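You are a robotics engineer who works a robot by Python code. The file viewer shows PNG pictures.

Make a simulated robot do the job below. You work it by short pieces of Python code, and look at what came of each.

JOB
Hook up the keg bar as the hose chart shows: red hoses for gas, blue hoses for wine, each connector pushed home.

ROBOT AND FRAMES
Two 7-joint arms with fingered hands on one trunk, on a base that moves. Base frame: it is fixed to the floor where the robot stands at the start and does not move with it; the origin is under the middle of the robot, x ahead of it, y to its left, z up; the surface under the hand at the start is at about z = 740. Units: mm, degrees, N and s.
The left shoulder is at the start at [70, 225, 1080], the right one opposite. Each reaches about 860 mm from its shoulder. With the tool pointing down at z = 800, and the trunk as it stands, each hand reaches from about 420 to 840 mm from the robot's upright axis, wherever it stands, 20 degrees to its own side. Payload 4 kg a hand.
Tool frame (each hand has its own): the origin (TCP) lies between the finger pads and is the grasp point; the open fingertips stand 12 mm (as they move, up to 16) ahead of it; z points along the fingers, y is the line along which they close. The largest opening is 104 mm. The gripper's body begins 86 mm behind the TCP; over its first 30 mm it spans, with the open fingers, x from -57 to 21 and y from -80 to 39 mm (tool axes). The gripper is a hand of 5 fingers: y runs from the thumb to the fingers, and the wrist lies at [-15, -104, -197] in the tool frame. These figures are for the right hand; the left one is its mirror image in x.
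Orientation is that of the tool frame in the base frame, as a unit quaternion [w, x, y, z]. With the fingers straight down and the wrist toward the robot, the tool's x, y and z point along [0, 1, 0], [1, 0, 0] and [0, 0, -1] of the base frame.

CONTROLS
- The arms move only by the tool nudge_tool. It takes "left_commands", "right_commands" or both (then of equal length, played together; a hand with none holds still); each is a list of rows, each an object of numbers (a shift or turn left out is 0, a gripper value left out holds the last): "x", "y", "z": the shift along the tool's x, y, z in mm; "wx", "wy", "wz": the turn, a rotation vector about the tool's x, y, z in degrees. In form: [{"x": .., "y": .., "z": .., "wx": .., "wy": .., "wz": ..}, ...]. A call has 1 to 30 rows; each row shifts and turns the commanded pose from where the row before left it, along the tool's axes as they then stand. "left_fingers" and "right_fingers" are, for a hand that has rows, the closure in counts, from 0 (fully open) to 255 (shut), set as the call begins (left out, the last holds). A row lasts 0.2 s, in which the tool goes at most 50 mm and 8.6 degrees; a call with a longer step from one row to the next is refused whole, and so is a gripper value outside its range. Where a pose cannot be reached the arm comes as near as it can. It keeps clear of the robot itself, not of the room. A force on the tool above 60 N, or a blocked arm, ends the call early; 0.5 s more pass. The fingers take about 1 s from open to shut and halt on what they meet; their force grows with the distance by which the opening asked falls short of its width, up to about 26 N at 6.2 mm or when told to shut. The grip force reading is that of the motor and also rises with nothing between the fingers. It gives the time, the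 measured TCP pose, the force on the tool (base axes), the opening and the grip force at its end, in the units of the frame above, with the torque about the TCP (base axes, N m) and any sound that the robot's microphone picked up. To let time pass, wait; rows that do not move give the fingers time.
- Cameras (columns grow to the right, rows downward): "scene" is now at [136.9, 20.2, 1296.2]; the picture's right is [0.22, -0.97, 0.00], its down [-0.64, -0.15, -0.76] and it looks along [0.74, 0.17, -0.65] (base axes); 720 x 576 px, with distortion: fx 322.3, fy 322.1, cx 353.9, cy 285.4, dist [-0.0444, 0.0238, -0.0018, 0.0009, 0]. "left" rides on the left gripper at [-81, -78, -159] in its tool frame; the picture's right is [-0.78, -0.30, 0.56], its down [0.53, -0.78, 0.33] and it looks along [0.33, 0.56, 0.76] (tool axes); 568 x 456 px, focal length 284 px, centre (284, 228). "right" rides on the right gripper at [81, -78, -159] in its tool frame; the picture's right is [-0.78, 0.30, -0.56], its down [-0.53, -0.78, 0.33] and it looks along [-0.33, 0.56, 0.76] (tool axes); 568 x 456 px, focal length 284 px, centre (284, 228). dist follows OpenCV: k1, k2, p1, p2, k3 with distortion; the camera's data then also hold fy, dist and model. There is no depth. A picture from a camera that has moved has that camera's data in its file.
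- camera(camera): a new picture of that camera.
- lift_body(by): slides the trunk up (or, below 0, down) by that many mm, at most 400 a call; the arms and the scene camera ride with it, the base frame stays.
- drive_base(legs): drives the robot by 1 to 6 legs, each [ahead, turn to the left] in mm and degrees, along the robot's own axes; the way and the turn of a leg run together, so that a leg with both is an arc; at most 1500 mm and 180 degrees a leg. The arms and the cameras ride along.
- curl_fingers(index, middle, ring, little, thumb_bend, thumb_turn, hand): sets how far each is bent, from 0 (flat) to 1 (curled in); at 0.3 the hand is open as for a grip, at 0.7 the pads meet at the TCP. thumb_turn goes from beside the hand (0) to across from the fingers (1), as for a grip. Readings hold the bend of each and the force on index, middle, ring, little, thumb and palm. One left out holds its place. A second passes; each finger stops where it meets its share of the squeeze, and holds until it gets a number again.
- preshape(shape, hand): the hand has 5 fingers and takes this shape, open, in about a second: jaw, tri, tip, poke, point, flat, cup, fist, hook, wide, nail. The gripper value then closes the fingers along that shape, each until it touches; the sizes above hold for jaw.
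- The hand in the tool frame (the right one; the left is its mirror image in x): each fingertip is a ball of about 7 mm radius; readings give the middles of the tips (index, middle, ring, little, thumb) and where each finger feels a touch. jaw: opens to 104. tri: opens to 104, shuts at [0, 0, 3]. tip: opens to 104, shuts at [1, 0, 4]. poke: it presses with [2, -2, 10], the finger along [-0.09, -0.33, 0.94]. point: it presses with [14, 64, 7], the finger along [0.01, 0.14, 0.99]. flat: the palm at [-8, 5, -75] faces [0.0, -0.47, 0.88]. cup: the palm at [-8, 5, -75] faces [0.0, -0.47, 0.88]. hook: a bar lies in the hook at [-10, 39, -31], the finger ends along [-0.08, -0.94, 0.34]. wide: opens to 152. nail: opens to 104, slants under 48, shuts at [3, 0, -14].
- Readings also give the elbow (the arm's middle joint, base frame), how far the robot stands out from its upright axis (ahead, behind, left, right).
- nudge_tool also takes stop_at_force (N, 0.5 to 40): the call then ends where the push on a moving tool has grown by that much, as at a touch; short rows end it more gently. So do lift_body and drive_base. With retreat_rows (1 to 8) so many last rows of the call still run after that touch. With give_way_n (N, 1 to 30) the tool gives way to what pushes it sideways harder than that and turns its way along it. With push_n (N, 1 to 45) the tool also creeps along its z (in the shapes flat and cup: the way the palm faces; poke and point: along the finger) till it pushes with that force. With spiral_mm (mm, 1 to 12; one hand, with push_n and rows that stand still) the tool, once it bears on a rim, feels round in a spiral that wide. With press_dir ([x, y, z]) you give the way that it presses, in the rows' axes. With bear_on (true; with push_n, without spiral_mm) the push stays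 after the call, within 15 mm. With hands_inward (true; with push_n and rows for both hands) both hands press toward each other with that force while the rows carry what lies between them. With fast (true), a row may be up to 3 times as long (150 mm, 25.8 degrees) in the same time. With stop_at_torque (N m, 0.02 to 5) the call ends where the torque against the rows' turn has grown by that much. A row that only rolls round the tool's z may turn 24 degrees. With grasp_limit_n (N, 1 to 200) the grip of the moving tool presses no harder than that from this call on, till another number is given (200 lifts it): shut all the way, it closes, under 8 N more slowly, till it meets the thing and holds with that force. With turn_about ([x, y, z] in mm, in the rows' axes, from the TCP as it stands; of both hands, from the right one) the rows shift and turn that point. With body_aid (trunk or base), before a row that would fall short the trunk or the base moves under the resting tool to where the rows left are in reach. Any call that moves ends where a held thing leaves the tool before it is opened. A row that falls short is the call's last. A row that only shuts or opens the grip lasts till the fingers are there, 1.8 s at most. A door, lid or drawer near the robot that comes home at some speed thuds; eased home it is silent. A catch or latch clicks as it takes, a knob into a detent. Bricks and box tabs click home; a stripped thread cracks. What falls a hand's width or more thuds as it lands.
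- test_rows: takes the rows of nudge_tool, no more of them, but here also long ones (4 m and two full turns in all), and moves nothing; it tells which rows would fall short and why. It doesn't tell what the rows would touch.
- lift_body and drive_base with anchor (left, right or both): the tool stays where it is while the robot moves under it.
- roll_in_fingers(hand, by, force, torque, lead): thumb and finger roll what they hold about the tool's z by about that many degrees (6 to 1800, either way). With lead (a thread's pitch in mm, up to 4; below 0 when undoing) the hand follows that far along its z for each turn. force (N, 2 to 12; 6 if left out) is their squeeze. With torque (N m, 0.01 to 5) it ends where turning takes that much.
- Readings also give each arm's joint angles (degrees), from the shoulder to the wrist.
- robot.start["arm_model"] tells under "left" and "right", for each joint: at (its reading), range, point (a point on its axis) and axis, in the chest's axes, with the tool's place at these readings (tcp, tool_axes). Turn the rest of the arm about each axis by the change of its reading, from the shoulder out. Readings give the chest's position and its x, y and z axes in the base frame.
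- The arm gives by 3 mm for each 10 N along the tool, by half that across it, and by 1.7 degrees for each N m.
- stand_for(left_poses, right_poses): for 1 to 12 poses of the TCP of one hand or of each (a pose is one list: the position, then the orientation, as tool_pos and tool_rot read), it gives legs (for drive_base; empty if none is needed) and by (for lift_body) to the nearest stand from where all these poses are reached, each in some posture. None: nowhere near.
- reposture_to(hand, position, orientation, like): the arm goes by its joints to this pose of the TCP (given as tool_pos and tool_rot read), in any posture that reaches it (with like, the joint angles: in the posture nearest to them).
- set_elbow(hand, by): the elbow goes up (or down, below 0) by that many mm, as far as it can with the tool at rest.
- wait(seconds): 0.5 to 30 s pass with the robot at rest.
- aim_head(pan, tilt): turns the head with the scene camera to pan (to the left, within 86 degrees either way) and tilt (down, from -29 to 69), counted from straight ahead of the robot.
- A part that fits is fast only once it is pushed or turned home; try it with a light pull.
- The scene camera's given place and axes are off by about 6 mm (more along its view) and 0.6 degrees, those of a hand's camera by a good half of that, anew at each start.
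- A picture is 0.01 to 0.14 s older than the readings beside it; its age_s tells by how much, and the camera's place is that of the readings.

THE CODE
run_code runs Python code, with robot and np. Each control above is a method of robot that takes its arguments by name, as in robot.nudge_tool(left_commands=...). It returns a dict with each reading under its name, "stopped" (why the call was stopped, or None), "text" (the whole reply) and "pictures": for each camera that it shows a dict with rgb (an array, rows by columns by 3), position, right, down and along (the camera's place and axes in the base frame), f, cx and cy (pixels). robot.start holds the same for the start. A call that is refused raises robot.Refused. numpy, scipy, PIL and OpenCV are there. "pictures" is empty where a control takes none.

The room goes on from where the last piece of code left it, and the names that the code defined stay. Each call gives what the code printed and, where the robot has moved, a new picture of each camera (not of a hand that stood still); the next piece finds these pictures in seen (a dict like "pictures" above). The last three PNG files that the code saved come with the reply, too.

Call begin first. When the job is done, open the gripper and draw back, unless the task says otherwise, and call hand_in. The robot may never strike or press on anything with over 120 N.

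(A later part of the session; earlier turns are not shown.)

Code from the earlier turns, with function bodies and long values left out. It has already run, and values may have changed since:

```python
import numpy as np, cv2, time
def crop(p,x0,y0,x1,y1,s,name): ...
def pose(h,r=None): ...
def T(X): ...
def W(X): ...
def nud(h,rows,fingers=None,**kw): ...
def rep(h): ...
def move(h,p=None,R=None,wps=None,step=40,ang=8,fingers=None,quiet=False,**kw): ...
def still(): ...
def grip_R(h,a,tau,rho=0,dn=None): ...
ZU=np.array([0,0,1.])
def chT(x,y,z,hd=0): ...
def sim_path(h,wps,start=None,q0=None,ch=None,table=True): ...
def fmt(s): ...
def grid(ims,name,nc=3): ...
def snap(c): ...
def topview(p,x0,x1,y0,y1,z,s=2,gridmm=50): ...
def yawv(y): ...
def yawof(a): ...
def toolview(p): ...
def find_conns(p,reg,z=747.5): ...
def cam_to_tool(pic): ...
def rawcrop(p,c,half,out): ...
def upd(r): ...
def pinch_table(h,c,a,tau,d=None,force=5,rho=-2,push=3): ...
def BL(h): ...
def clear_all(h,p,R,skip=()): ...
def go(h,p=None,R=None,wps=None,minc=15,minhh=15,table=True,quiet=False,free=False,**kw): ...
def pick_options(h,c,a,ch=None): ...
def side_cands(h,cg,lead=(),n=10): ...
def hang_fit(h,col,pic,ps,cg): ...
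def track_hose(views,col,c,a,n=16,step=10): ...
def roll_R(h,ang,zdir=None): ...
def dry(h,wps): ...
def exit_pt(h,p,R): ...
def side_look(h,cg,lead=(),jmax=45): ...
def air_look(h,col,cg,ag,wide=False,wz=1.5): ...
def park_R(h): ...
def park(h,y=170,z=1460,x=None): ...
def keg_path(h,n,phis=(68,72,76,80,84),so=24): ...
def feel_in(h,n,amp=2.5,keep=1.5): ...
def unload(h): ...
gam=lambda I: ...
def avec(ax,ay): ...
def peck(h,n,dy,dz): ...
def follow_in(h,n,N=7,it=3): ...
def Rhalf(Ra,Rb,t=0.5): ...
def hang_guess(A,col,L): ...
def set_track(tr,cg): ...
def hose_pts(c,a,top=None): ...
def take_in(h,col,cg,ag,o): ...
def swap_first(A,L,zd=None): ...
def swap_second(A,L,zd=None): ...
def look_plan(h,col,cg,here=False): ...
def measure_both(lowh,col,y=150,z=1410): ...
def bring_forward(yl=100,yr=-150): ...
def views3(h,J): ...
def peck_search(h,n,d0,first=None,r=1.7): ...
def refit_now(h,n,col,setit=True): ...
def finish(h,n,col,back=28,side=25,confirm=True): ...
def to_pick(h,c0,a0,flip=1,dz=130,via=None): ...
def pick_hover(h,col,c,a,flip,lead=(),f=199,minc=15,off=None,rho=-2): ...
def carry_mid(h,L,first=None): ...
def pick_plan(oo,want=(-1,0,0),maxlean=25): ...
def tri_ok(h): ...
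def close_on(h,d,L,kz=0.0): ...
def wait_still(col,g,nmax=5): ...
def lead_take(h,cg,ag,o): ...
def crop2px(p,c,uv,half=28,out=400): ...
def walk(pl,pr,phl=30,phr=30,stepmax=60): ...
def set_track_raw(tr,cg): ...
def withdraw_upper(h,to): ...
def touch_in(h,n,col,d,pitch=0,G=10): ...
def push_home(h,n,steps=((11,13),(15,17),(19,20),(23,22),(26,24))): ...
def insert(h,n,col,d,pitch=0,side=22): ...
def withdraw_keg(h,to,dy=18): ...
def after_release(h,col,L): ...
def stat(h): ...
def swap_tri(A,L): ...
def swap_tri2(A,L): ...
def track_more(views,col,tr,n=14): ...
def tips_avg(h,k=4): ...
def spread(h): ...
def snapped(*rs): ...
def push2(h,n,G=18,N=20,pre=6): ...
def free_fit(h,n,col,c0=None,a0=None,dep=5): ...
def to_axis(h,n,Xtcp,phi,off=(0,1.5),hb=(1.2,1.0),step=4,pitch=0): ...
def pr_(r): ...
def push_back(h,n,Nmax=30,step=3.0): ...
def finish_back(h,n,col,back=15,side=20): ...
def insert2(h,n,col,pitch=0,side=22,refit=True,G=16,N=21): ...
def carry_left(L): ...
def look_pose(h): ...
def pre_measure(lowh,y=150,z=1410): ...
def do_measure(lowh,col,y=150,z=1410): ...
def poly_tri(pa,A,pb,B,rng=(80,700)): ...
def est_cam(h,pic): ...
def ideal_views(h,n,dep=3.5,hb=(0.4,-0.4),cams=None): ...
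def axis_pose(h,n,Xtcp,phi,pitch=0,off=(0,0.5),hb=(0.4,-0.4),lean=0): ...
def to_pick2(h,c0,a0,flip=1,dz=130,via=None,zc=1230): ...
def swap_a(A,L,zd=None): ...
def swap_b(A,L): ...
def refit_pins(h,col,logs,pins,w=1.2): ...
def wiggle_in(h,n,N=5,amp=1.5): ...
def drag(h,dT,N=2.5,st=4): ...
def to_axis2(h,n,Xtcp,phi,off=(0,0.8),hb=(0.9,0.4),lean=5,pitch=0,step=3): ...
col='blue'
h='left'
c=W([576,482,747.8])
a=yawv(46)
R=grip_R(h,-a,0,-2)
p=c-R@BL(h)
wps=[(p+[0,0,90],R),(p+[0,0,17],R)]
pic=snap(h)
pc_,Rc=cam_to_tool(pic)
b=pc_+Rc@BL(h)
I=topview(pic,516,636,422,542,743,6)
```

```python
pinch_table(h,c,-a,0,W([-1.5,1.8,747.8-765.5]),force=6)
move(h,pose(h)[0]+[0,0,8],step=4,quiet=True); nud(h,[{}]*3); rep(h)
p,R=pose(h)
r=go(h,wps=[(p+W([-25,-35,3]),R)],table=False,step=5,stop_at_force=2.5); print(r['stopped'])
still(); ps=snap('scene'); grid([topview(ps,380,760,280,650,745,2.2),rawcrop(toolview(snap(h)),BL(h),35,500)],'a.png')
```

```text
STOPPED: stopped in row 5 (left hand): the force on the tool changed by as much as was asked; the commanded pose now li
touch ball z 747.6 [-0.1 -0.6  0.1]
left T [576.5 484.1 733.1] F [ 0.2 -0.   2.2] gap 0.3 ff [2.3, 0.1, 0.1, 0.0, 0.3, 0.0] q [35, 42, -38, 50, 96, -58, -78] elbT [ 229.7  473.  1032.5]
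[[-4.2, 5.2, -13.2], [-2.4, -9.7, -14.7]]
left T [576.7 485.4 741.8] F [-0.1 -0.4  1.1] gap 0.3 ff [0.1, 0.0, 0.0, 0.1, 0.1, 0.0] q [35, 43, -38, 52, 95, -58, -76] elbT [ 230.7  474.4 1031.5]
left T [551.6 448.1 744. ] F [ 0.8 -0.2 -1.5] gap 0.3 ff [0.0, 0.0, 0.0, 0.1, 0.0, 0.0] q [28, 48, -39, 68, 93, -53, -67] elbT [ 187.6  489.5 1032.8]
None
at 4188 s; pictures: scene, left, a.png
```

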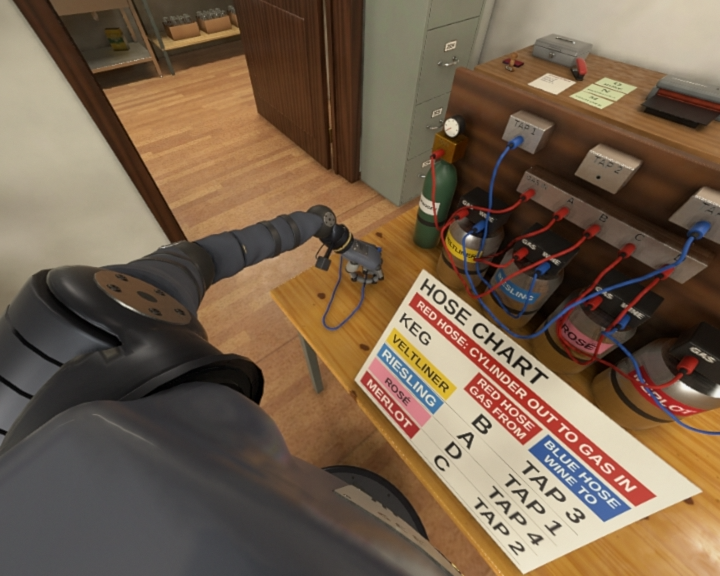

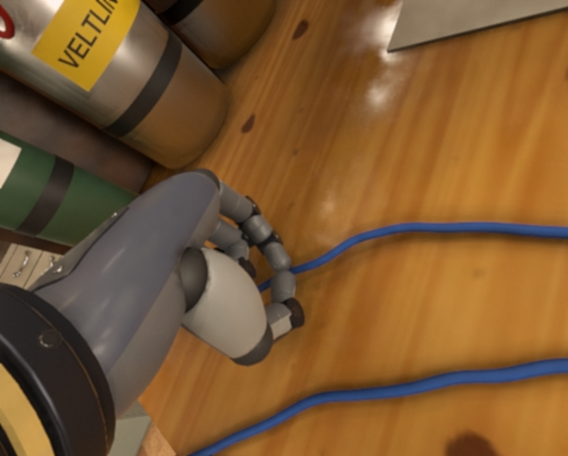

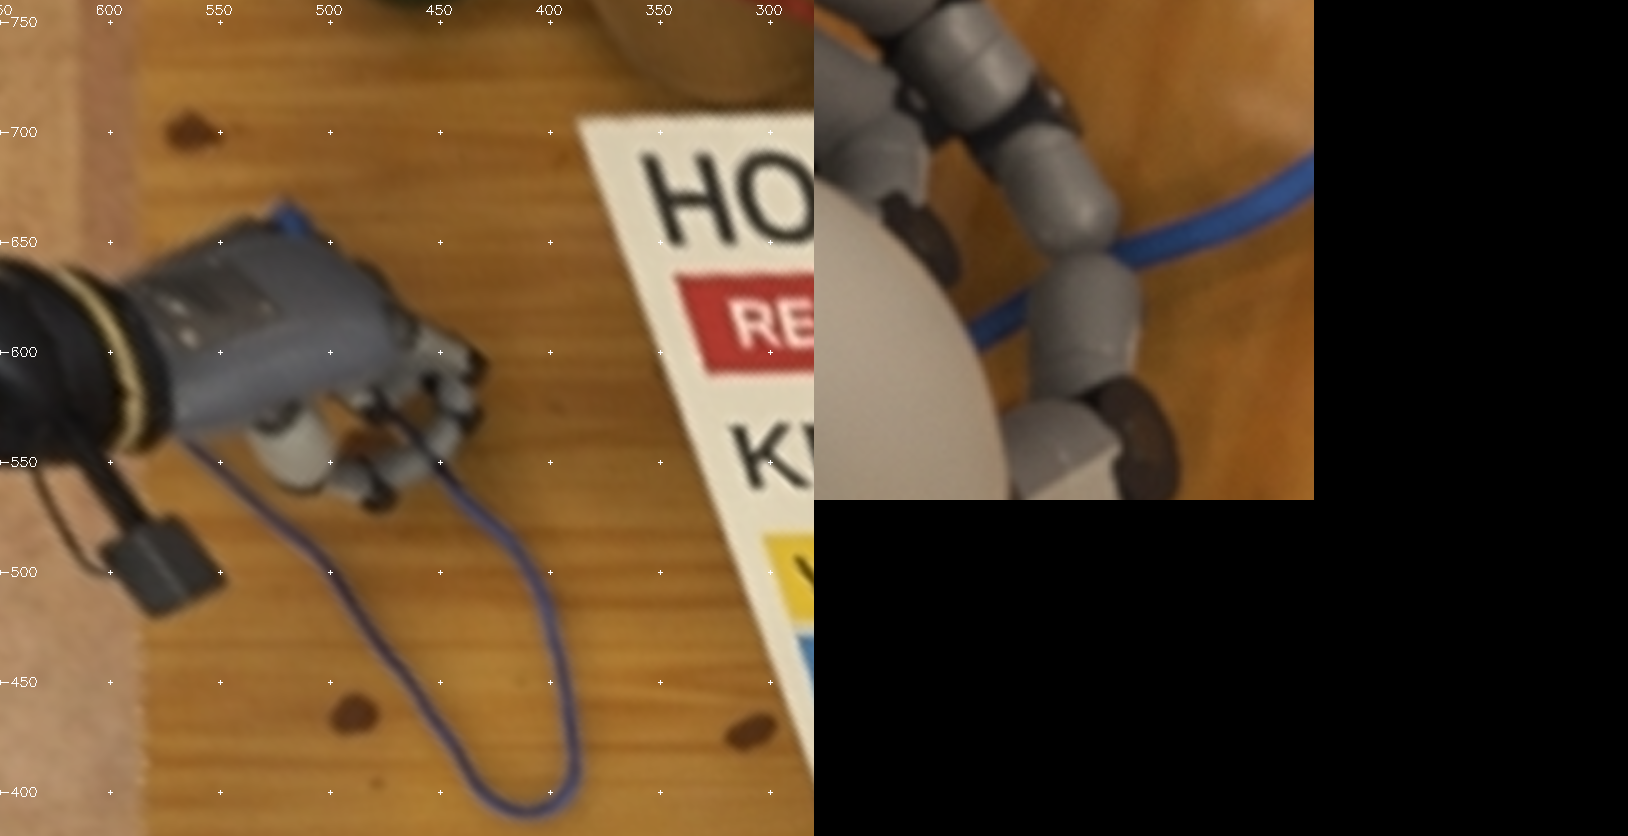

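```python
R2=grip_R(h,-yawv(66),0,-2)
wps=[(W([550,405,752]),Rhalf(R,R2)),(W([548,370,743]),R2)]
print(fmt(sim_path(h,wps,table=False)))
r=go(h,wps=wps,table=False,step=5,ang=2,stop_at_force=2.5); print(r['stopped'])
nud(h,[{}]*4,fingers=199)
go(h,wps=[(pose(h)[0]+ZU*50,R2),(W([600,470,880]),grip_R(h,-yawv(55),0,-2))],table=False,step=20)
still(); ps=snap('scene'); pic=snap(h); grid([topview(ps,330,710,280,650,745,2.2),topview(pic,330,710,280,650,745,2.2)],'a.png')
for x in find_conns(ps,(500,720,380,580)): print(x[0],T(x[1]),yawof(x[2]))
```

```text
hand 44 chart#0 arm 116 self 170 hh 612 jump 14 m 55 fail None q [19, 48, -40, 89, 60, -39, -16]
left T [546.6 371.2 743.7] F [-1.3  0.4 -0.1] gap 0.3 ff [0.1, 0.1, 0.0, 0.1, 0.0, 0.0] q [20, 49, -43, 89, 61, -38, -16] elbT [ 159.3  489.1 1021.5]
None
left T [601.1 469.6 880.3] F [-0.2 -1.   0.8] gap 23.1 ff [0.0, 0.0, 0.0, 0.0, 0.0, 0.1] q [39, 52, -37, 76, 86, -61, -44] elbT [ 206.4  514.4 1075.6]
blue [679.3 431.  747.5] -138.70618232419486
at 4196 s; pictures: scene, left, a.png
```

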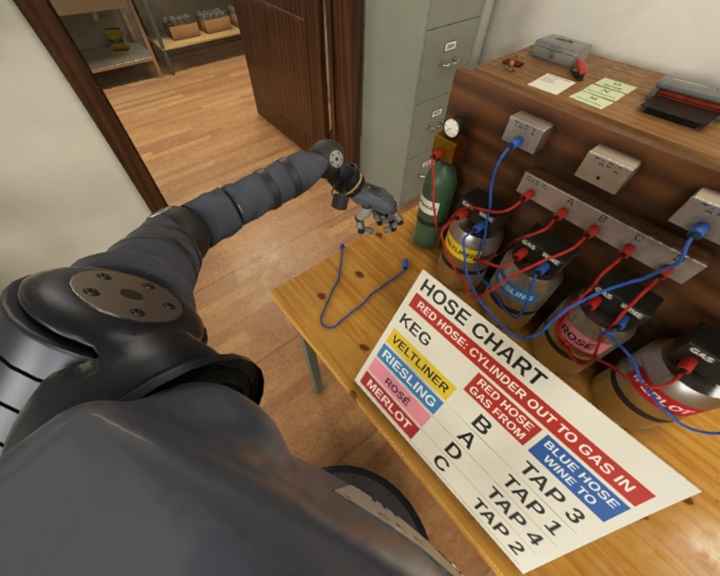

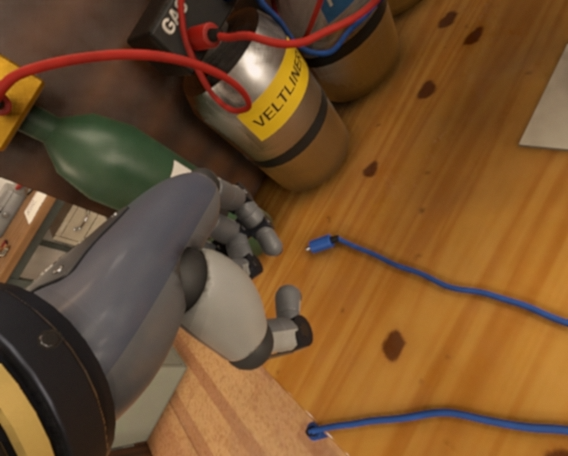

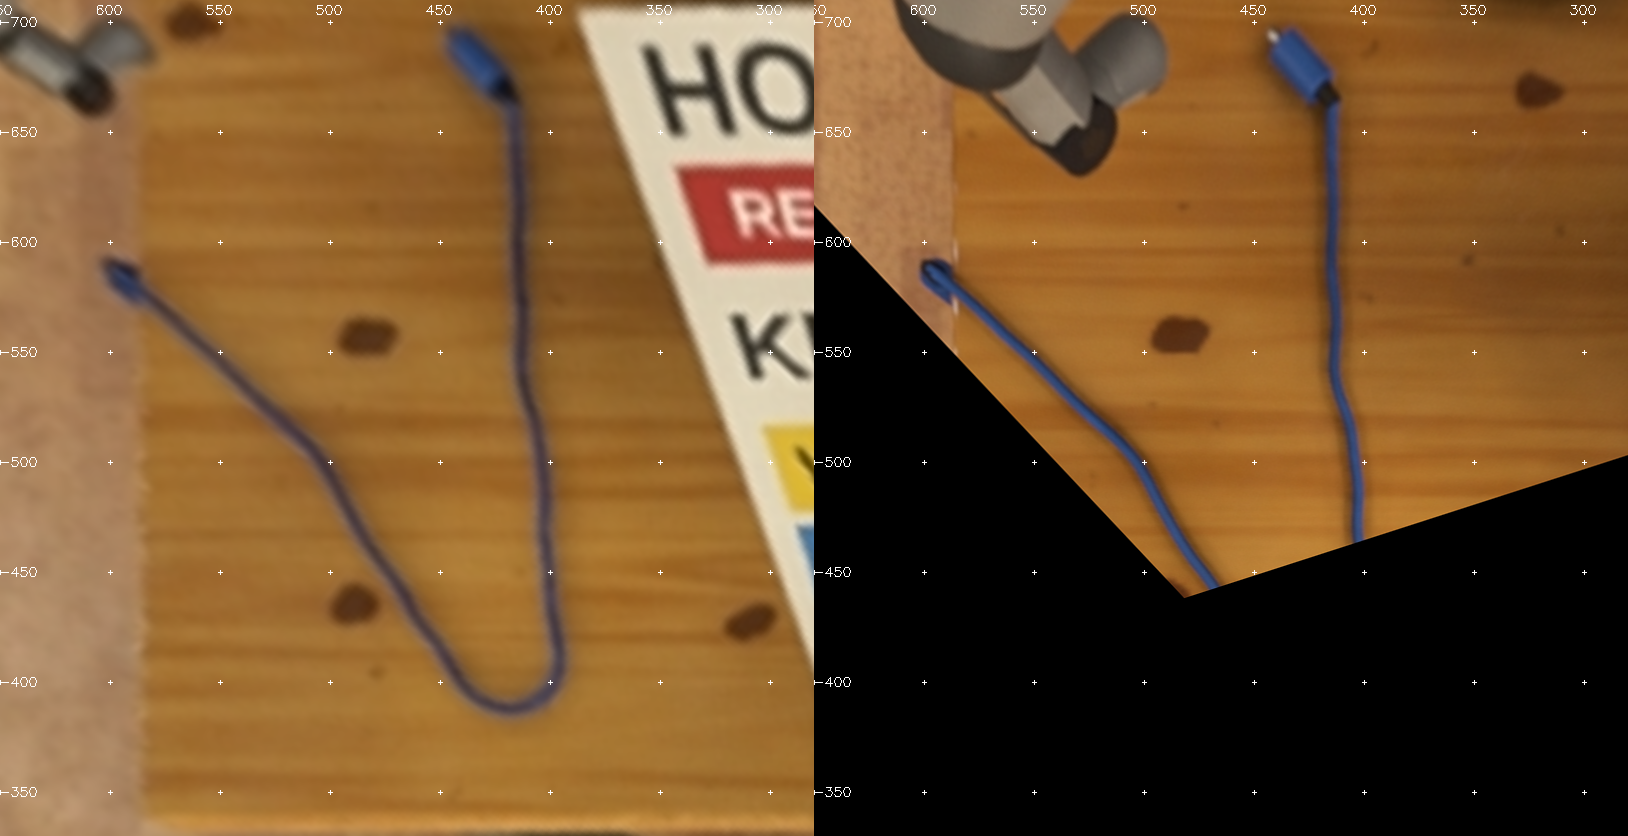

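```python
xs=find_conns(pic,(620,740,380,480)); print([(T(x[1]),yawof(x[2])) for x in xs])
c=W([682,429,747.8]); a=yawv(42)
pick_options(h,c,a)
R=grip_R(h,-a,0,-2); p=c-R@BL(h)
for dz in (0,30,60,110): print(dz,{k:int(v) for k,v in clear_all(h,p+ZU*dz,R).items() if v<70})
crop(ps,400,120,520,260,6,'a.png'); crop(pic,0,0,280,140,4,'b.png')
```

```text
[(array([678.8, 429. , 747.5]), np.float64(39.13807523222505))]
flip 1 hand -46 kegs
flip -1 hand 13 cyl
0 {'table': 0, 'kegs': 32, 'cyl': 13}
30 {'table': 29, 'kegs': 32, 'cyl': 13}
60 {'table': 59, 'kegs': 32, 'cyl': 13}
110 {'heads': 48, 'kegs': 32, 'cyl': 13, 'plugs': 46}
at 4196 s; pictures: a.png, b.png
```

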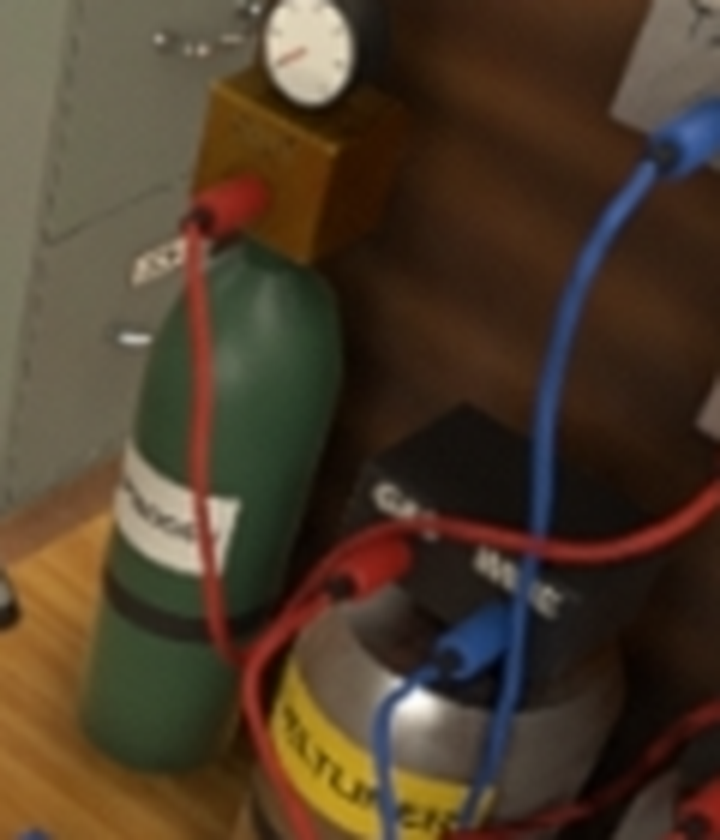

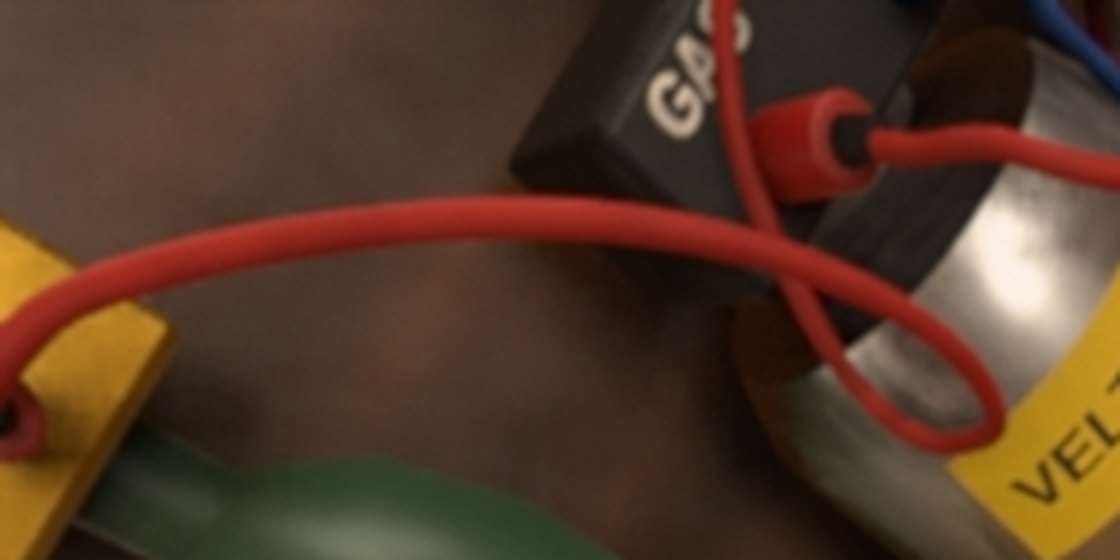

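```python
c=W([540,542,747.8]); a=yawv(47); R=grip_R(h,-a,0,-2); p=c-R@BL(h)
wps=[(p+[0,0,90],R),(p+[0,0,17],R)]
print(fmt(sim_path(h,wps,table=False)))
go(h,wps=wps,fingers=199,table=False,minc=15,step=20)
still(); pic=snap(h); pc_,Rc=cam_to_tool(pic); b=pc_+Rc@BL(h); print(T(b))
I=topview(pic,480,600,482,602,743,6); 
cv2.drawMarker(I,(int((602-T(b)[1])*6),int((600-T(b)[0])*6)),(0,255,0),cv2.MARKER_CROSS,20,1)
grid([I],'a.png')
```

```text
hand 107 plugs#7 arm 160 self 170 hh 687 jump 6 m 45 fail None q [33, 46, -31, 47, 97, -64, -84]
left T [543.  545.  750.5] F [0.8 0.3 0. ] gap 23.1 ff [0.0, 0.0, 0.0, 0.0, 0.1, 0.0] q [34, 46, -32, 47, 97, -64, -84] elbT [ 214.4  488.7 1044.1]
[539.7 542.4 765.7]
at 4199 s; pictures: scene, left, a.png
```

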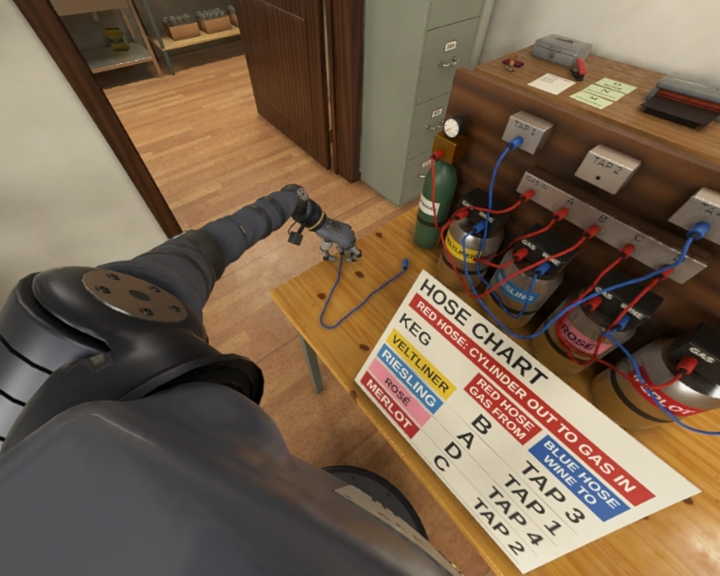

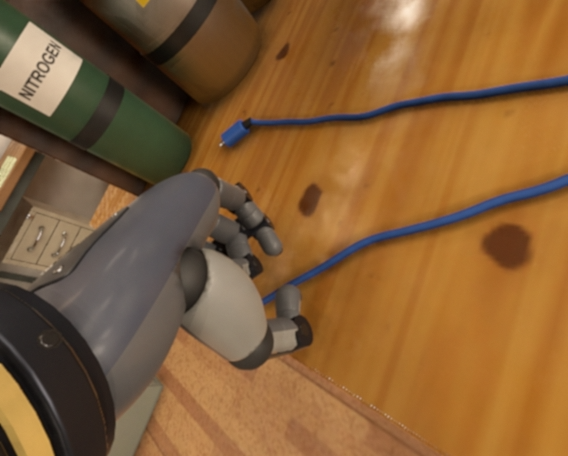

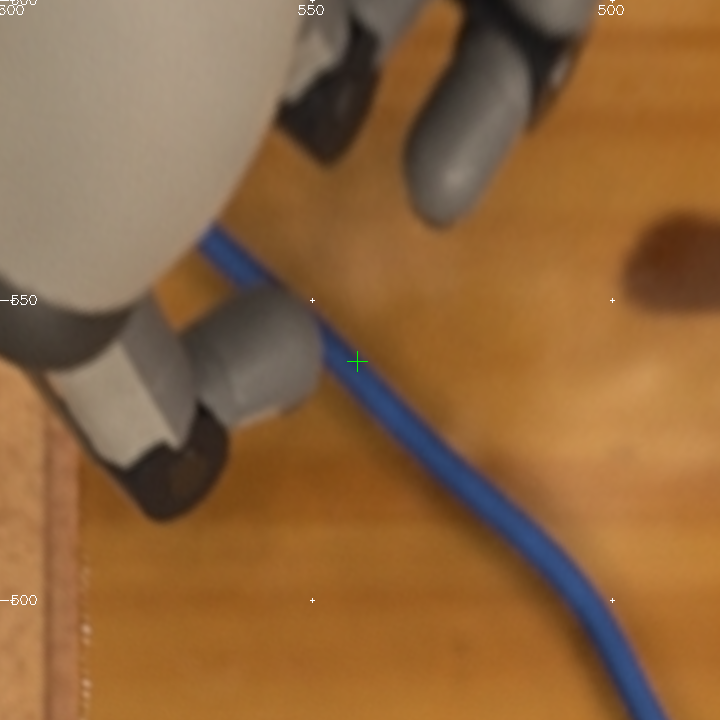

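```python
pinch_table(h,c,-a,0,W([-1.0,1.2,747.8-765.7]),force=6)
move(h,pose(h)[0]+[0,0,8],step=4,quiet=True); nud(h,[{}]*3)
p,R=pose(h)
r=go(h,wps=[(p+W([0,0,80]),R),(p+W([0,-45,80]),R)],table=False,step=5,stop_at_force=2.5); print(r['stopped'])
upd(robot.wait(seconds=1)); ps=snap('scene'); grid([gam(rawcrop(ps,W([540,480,780]),190,760)),snap(h)['rgb']],'a.png')
```

```text
STOPPED: stopped in row 5 (left hand): the force on the tool changed by as much as was asked; the commanded pose now li
touch ball z 746.6 [-0.6  0.4  0.6]
left T [540.4 545.8 734.2] F [2.1 0.1 2.7] gap 0.0 ff [2.2, 0.1, 0.1, 0.0, 0.4, 0.0] q [34, 44, -31, 43, 97, -64, -88] elbT [ 222.6  480.8 1038.6]
[[-5.3, 4.0, -13.1], [-2.9, -10.0, -15.0]]
left T [541.3 500.7 820.1] F [-0.1  0.  -0.9] gap 0.0 ff [0.0, 0.0, 0.1, 0.0, 0.1, 0.0] q [28, 54, -30, 72, 94, -63, -65] elbT [ 172.8  512.7 1060. ]
None
at 4214 s; pictures: scene, left, a.png
```

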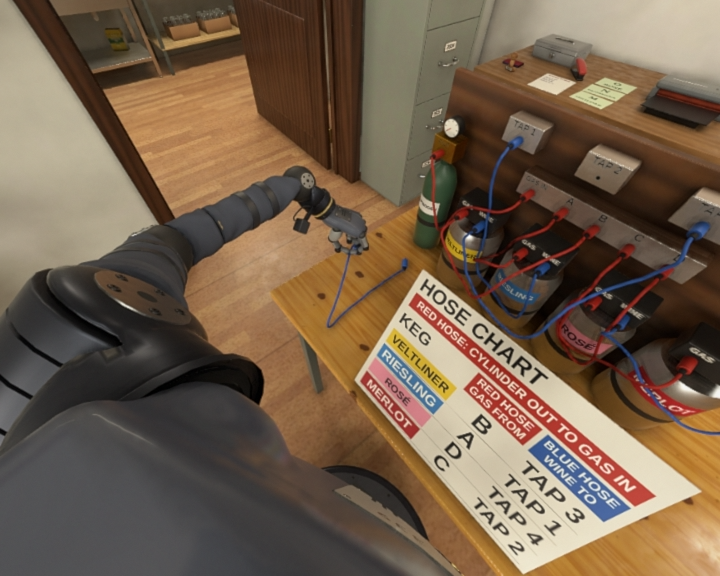

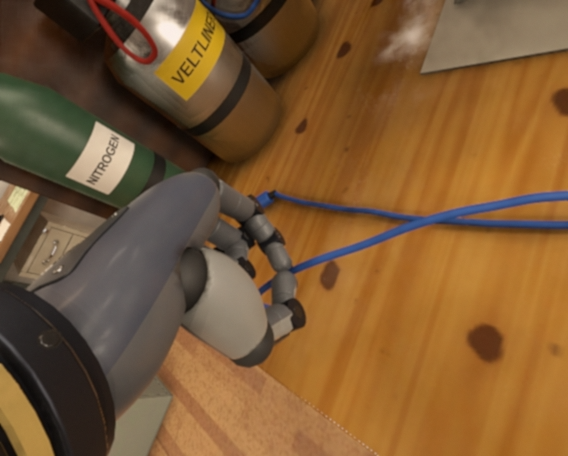

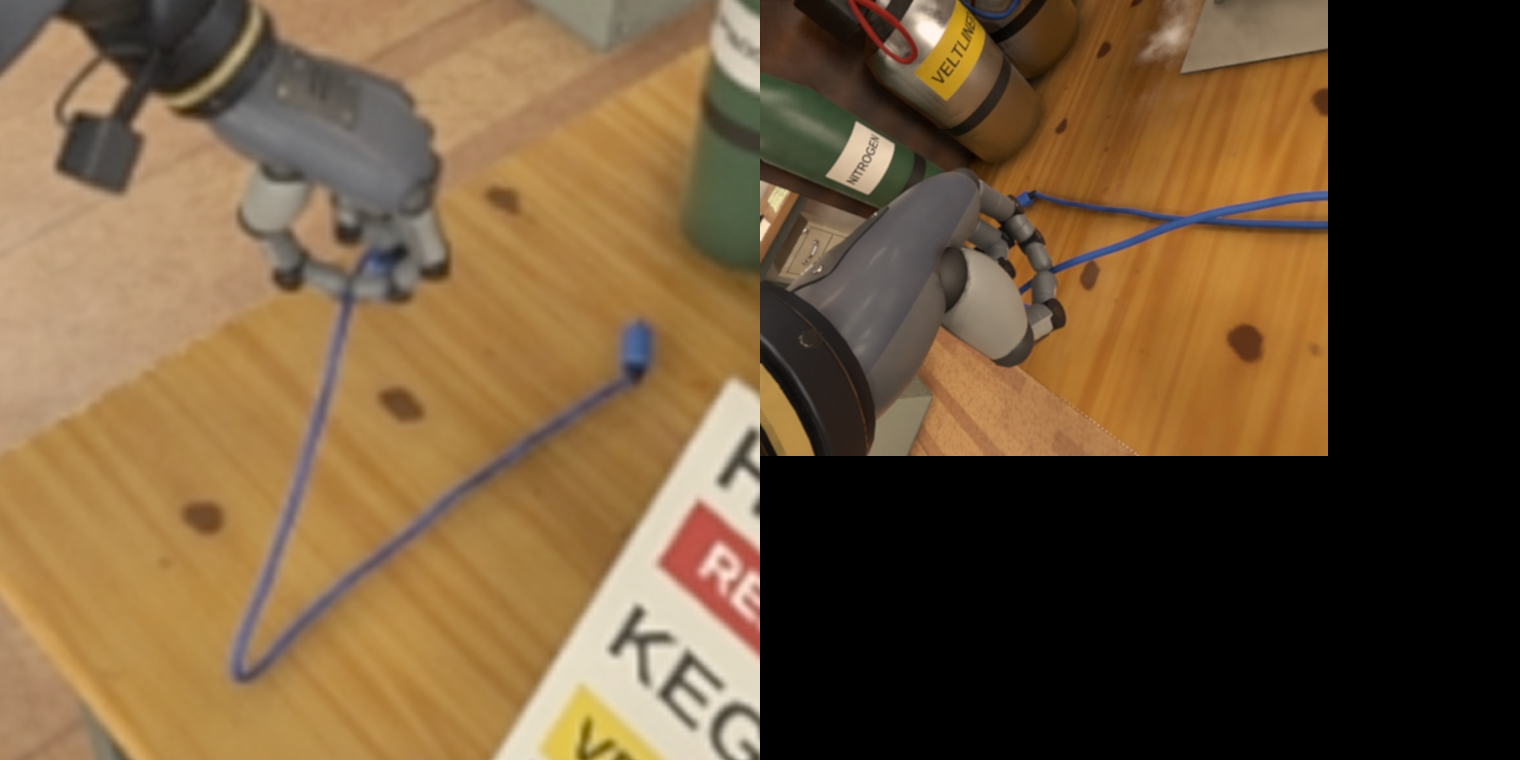

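```python
p,R=pose(h)
r=go(h,wps=[(W([541,492,790]),R),(W([526,466,762]),R),(W([515,450,742]),R)],table=False,step=4,stop_at_force=2.5); print(r['stopped'])
nud(h,[{}]*4,fingers=199)
go(h,wps=[(pose(h)[0]+ZU*50,R),(W([555,480,880]),R)],table=False,step=20)
still(); ps=snap('scene'); pic=snap(h); grid([topview(ps,330,710,280,650,745,2.2),topview(pic,330,710,280,650,745,2.2)],'a.png')
for x in find_conns(ps,(480,720,380,600))+find_conns(pic,(480,720,380,600)): print(x[0],T(x[1]),yawof(x[2]))
```

```text
left T [516.1 449.8 740.8] F [0.2 0.3 0. ] gap 0.0 ff [0.0, 0.0, 0.0, 0.1, 0.1, 0.0] q [19, 50, -32, 75, 92, -52, -66] elbT [ 152.   495.7 1031.2]
None
left T [556.1 481.1 880.3] F [0.6 0.6 0.1] gap 23.2 ff [0.0, 0.0, 0.0, 0.1, 0.0, 0.1] q [32, 56, -30, 80, 92, -66, -55] elbT [ 177.7  524.4 1079.5]
blue [597.8 513.4 747.5] 42.586693467002746
blue [570.1 522.  747.5] 80.98984693544834
blue [595.3 511.1 747.5] 38.47908958501855
blue [569.2 520.9 747.5] 86.64362709477783
at 4224 s; pictures: scene, left, a.png
```

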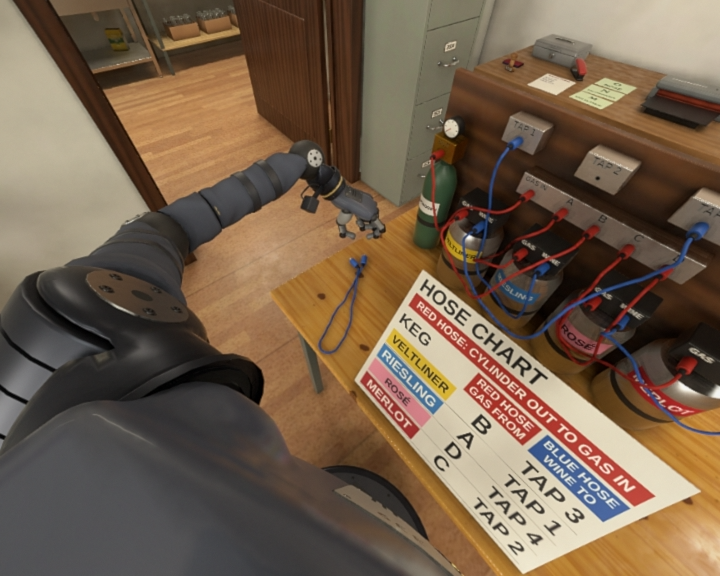

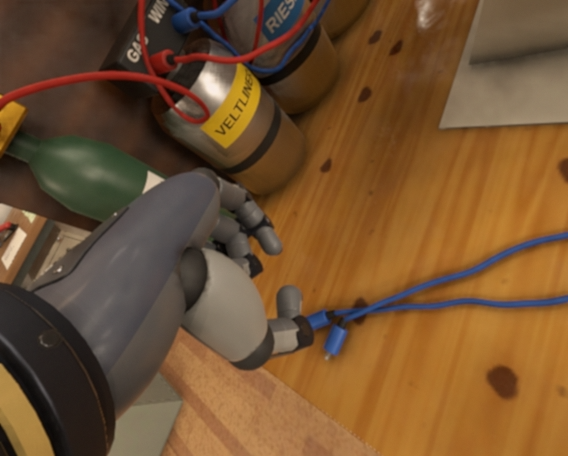

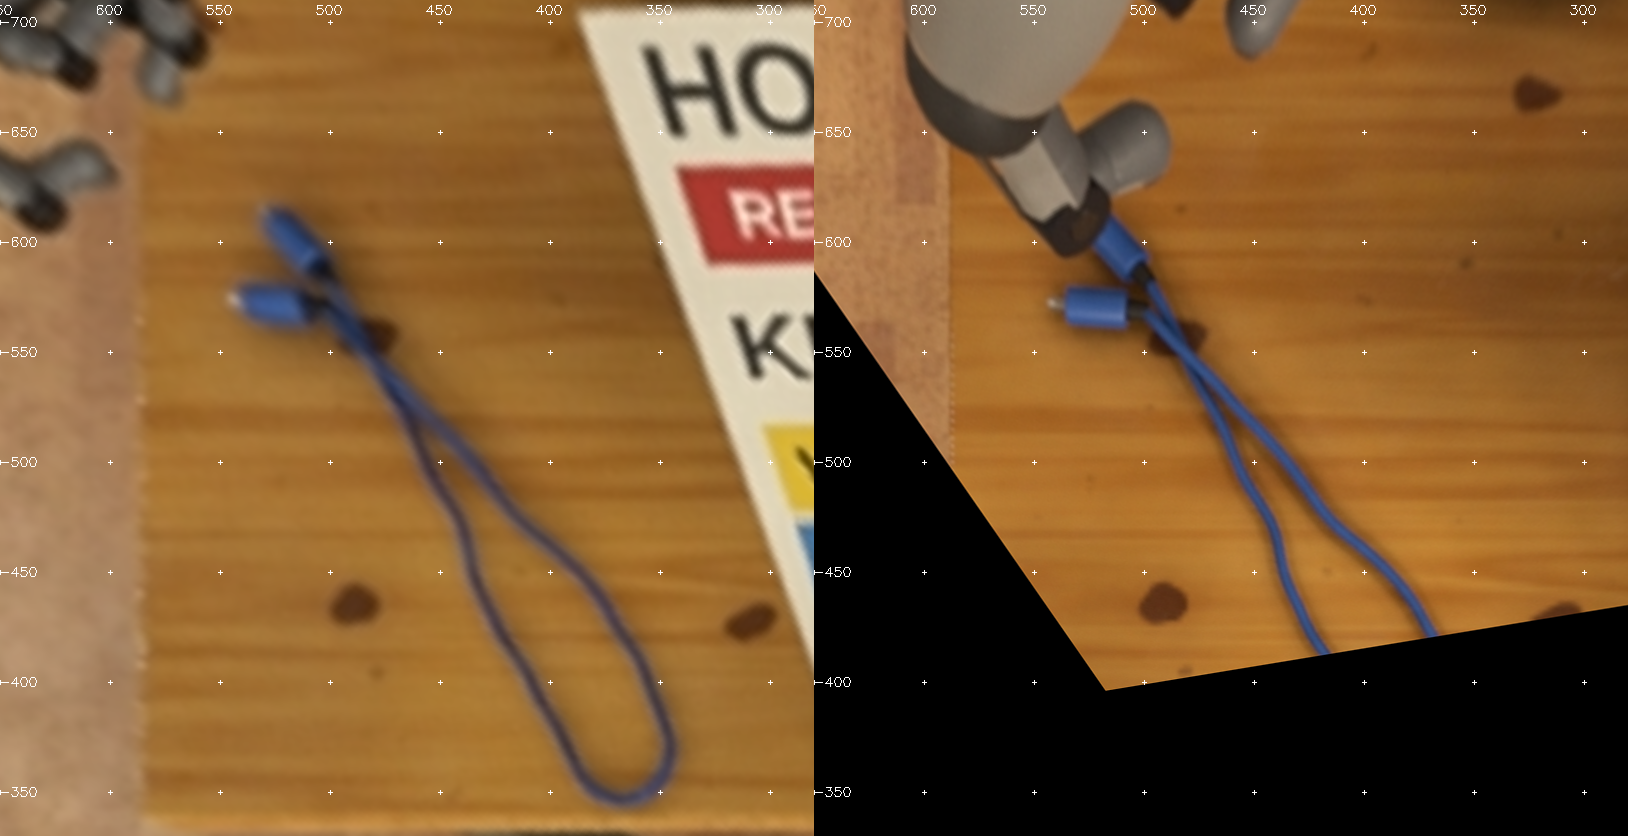

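```python
c=W([569.5,521.5,747.8]); a=yawv(86); flip=-1
pick_options(h,c,a)
c,a,d,J=pick_hover(h,col,c,a,flip); grid([J],'a.png')
```

```text
flip 1 hand 31 cyl
flip -1 hand 135 cyl | neg m 45 arm 138 self 102 [17, 23, 11, 68, 43, -58, -41] | pos m 26 arm 138 self 102 [17, 23, 11, 68, -137, 58, 139]
hand 131 plugs#7 arm 174 self 179 hh 668 jump 8 m 52 fail None q [22, 51, -31, 74, 65, -40, -15]
conn [570.4 520.8 747.8] yaw 86.3 {'n': [26], 'rms': 0.07, 'sd': [0.1, 0.1, 0.1, 0.5, 0.2]} offset along 0.4 side 0.2 z -18.9 gap 23.2
at 4227 s; pictures: scene, left, a.png
```

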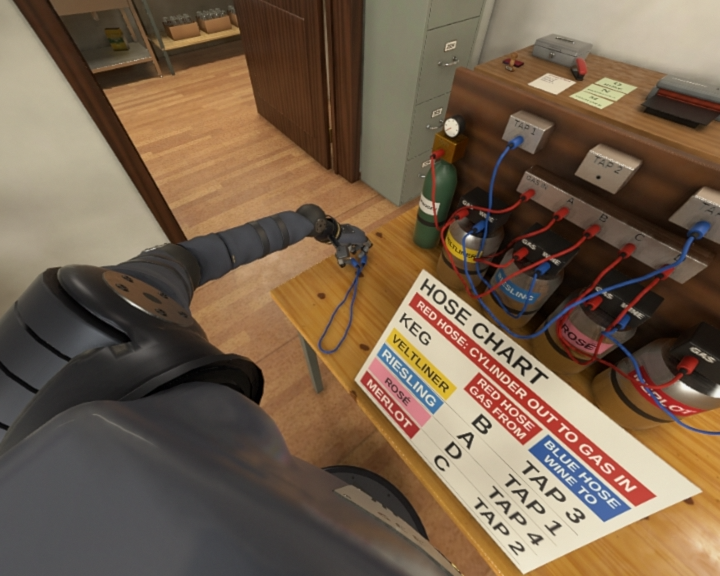

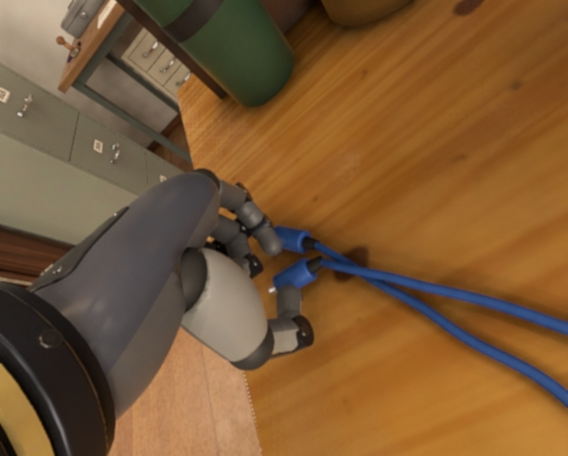

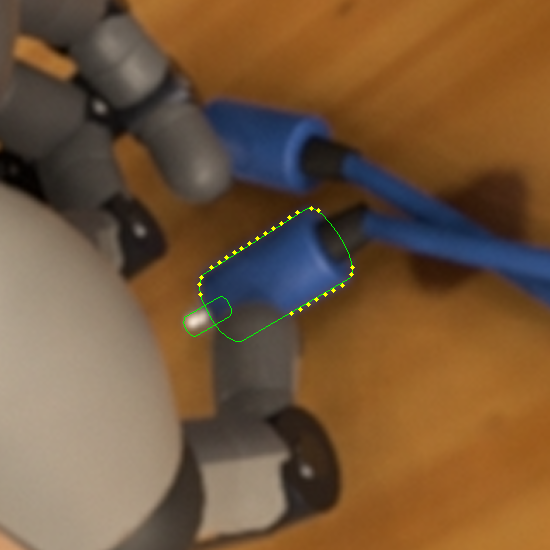

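```python
p,R=pose(h); b=p+R@BL(h); print(T(b))
r=move(h,wps=[(p+W([-2.5,0,-4]),R),(p+W([-3.5,0,-8]),R),(p+W([-20,-1,-16]),R),(p+W([-36,-2,-16.5]),R),(p+W([-32,-2,-16.5]),R)],step=2.6,stop_at_force=1.8); print(r['stopped'])
still(); pic=snap(h); print(T(pose(h)[0]+R@BL(h))); grid([rawcrop(toolview(pic),BL(h),60,600),gam(rawcrop(snap('scene'),W([560,510,750]),90,600))],'a.png')
```

```text
[568.7 520.9 764.9]
STOPPED: stopped in row 6 (left hand): the force on the tool changed by as much as was asked; the commanded pose now li
left T [567.  522.7 744.3] F [-0.8 -0.1  0.7] gap 22.7 ff [1.4, 0.1, 0.0, 0.1, 0.0, 0.0] q [22, 50, -34, 71, 67, -37, -17] elbT [ 165.3  496.6 1029.3]
stopped in row 6 (left hand): the force on the tool changed by as much as was asked; the commanded pose now lies on the row's line, as far along as the tool got
[566.4 520.  758.4]
at 4230 s; pictures: scene, left, a.png
```

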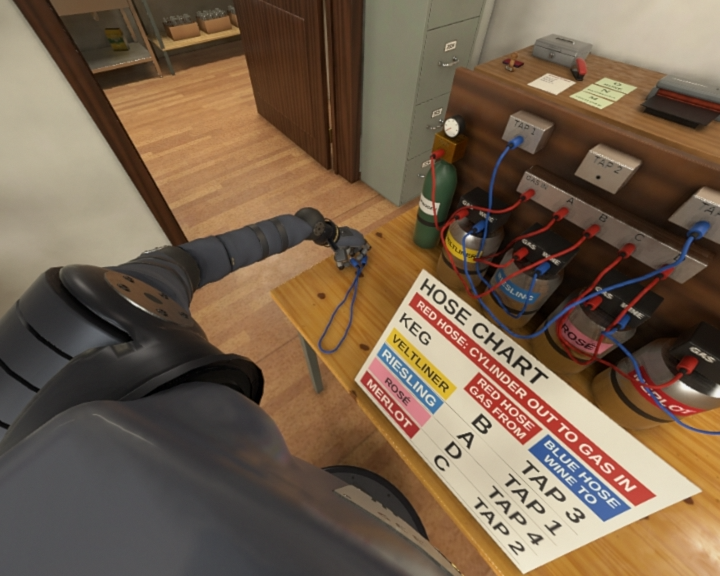

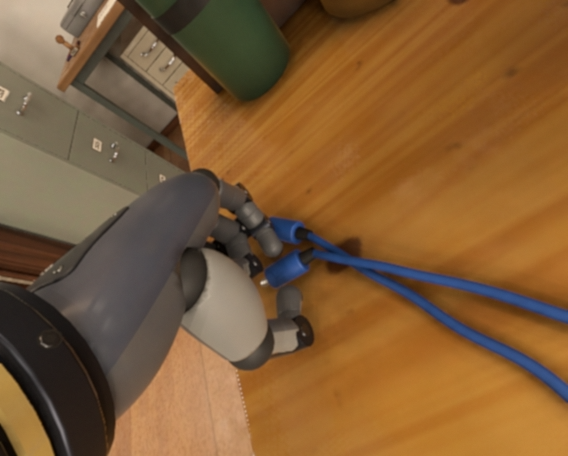

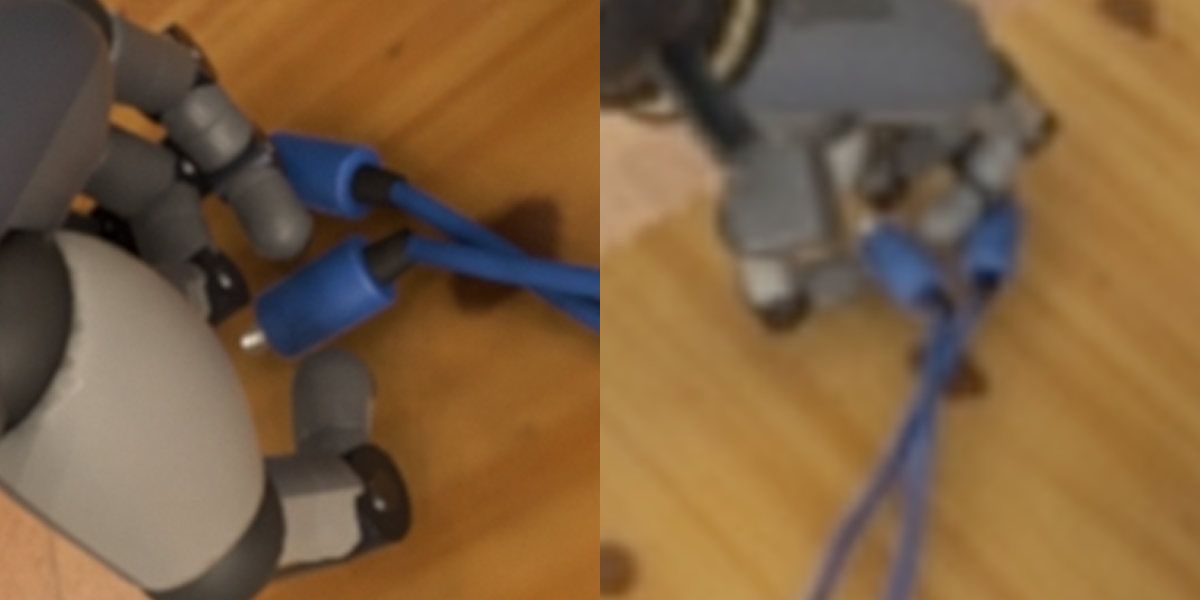

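```python
p,R=pose(h)
r=move(h,wps=[(p+W([-5,0,-0.5]),R),(p+W([-24,-1,-8.5]),R),(p+W([-38,-2,-9]),R),(p+W([-34,-2,-9]),R)],step=2.6,stop_at_force=3); print(r['stopped'])
still(); pic=snap(h); print(T(pose(h)[0]+R@BL(h))); grid([rawcrop(toolview(pic),BL(h),60,600),gam(rawcrop(snap('scene'),W([560,510,750]),90,600))],'a.png')
```

```text
left T [533.6 521.6 735.3] F [-1.3 -1.1  0.6] gap 23.4 ff [0.0, 0.1, 0.1, 0.0, 0.1, 0.0] q [16, 54, -33, 76, 68, -33, -15] elbT [ 135.7  503.6 1037.9]
None
[533.  518.6 749.6]
at 4234 s; pictures: scene, left, a.png
```

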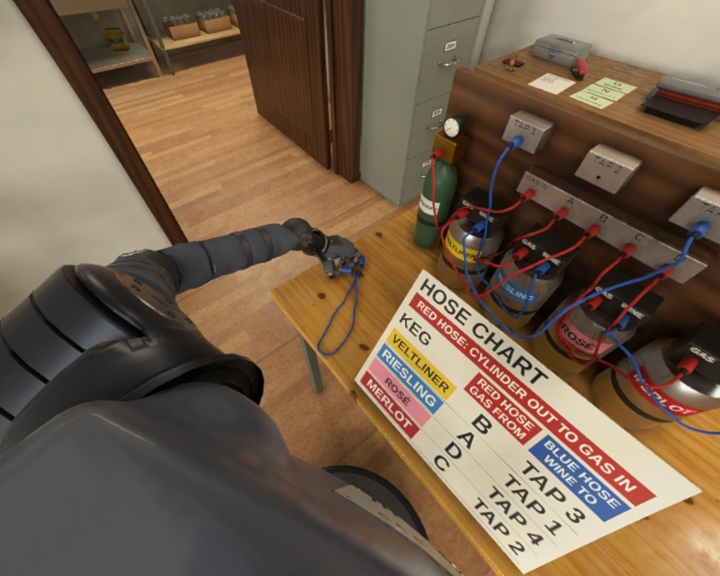

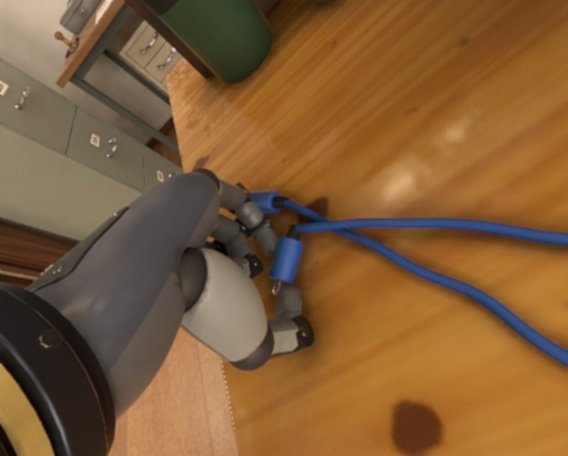

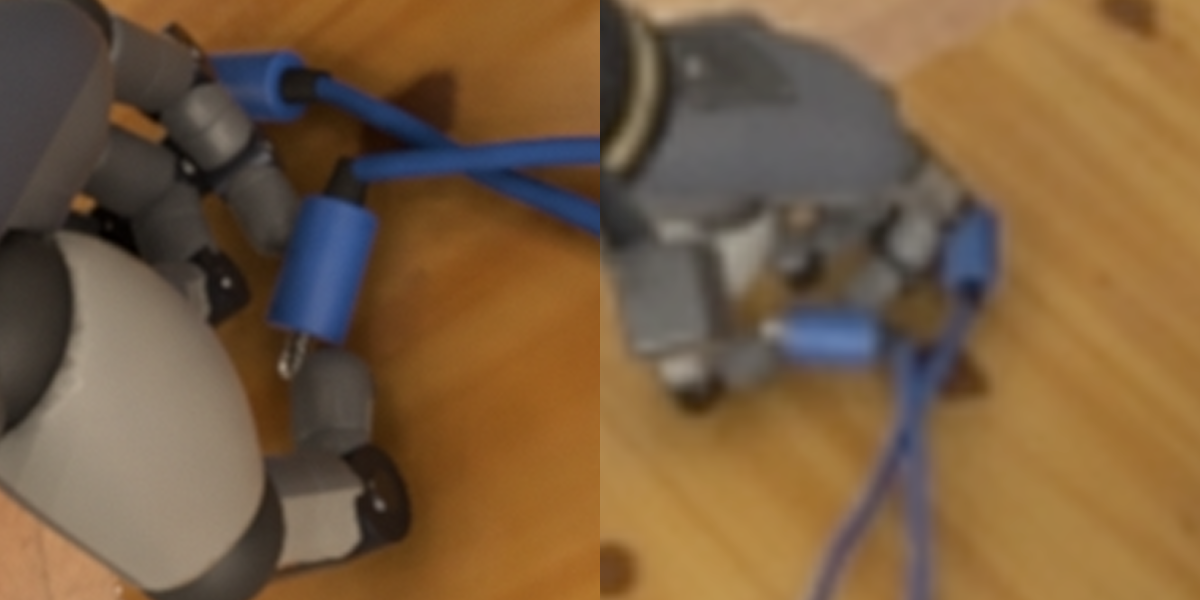

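```python
p,R=pose(h)
r=move(h,wps=[(p+W([0,3,30]),R)],step=4,stop_at_force=3,quiet=True)
go(h,W([540,500,830]),grip_R(h,yawv(-60),0,-2),table=False,step=15)
still(); pic=snap(h); grid([topview(pic,440,660,410,600,747,4)],'a.png')
xs=find_conns(pic,(480,720,380,600))
for x in xs: print(x[0],T(x[1]),yawof(x[2])); pick_options(h,x[1],x[2])
```

```text
left T [540.5 499.6 829.8] F [-0.2 -0.2 -0.7] gap 23.4 ff [0.0, 0.0, 0.0, 0.0, 0.0, 0.1] q [12, 51, -21, 101, 25, -63, 46] elbT [ 126.6  490.7 1023. ]
blue [590.9 512.5 747.5] 49.442583561246444
flip 1 hand 11 cyl
flip -1 hand 111 cyl | neg m 36 arm 138 self 129 [36, 27, 0, 39, 62, -72, -85] | pos m 36 arm 138 self 129 [36, 27, 0, 39, -118, 72, 95]
blue [534.9 511.5 747.5] 133.974337012432
flip 1 hand 102 cyl
flip -1 hand 101 chart | neg m 35 arm 123 self 63 [6, 13, 10, 88, -4, -60, 24] | pos m 5 arm 134 self 193 [82, 49, -140, 88, -159, 43, -53]
at 4238 s; pictures: scene, left, a.png
```

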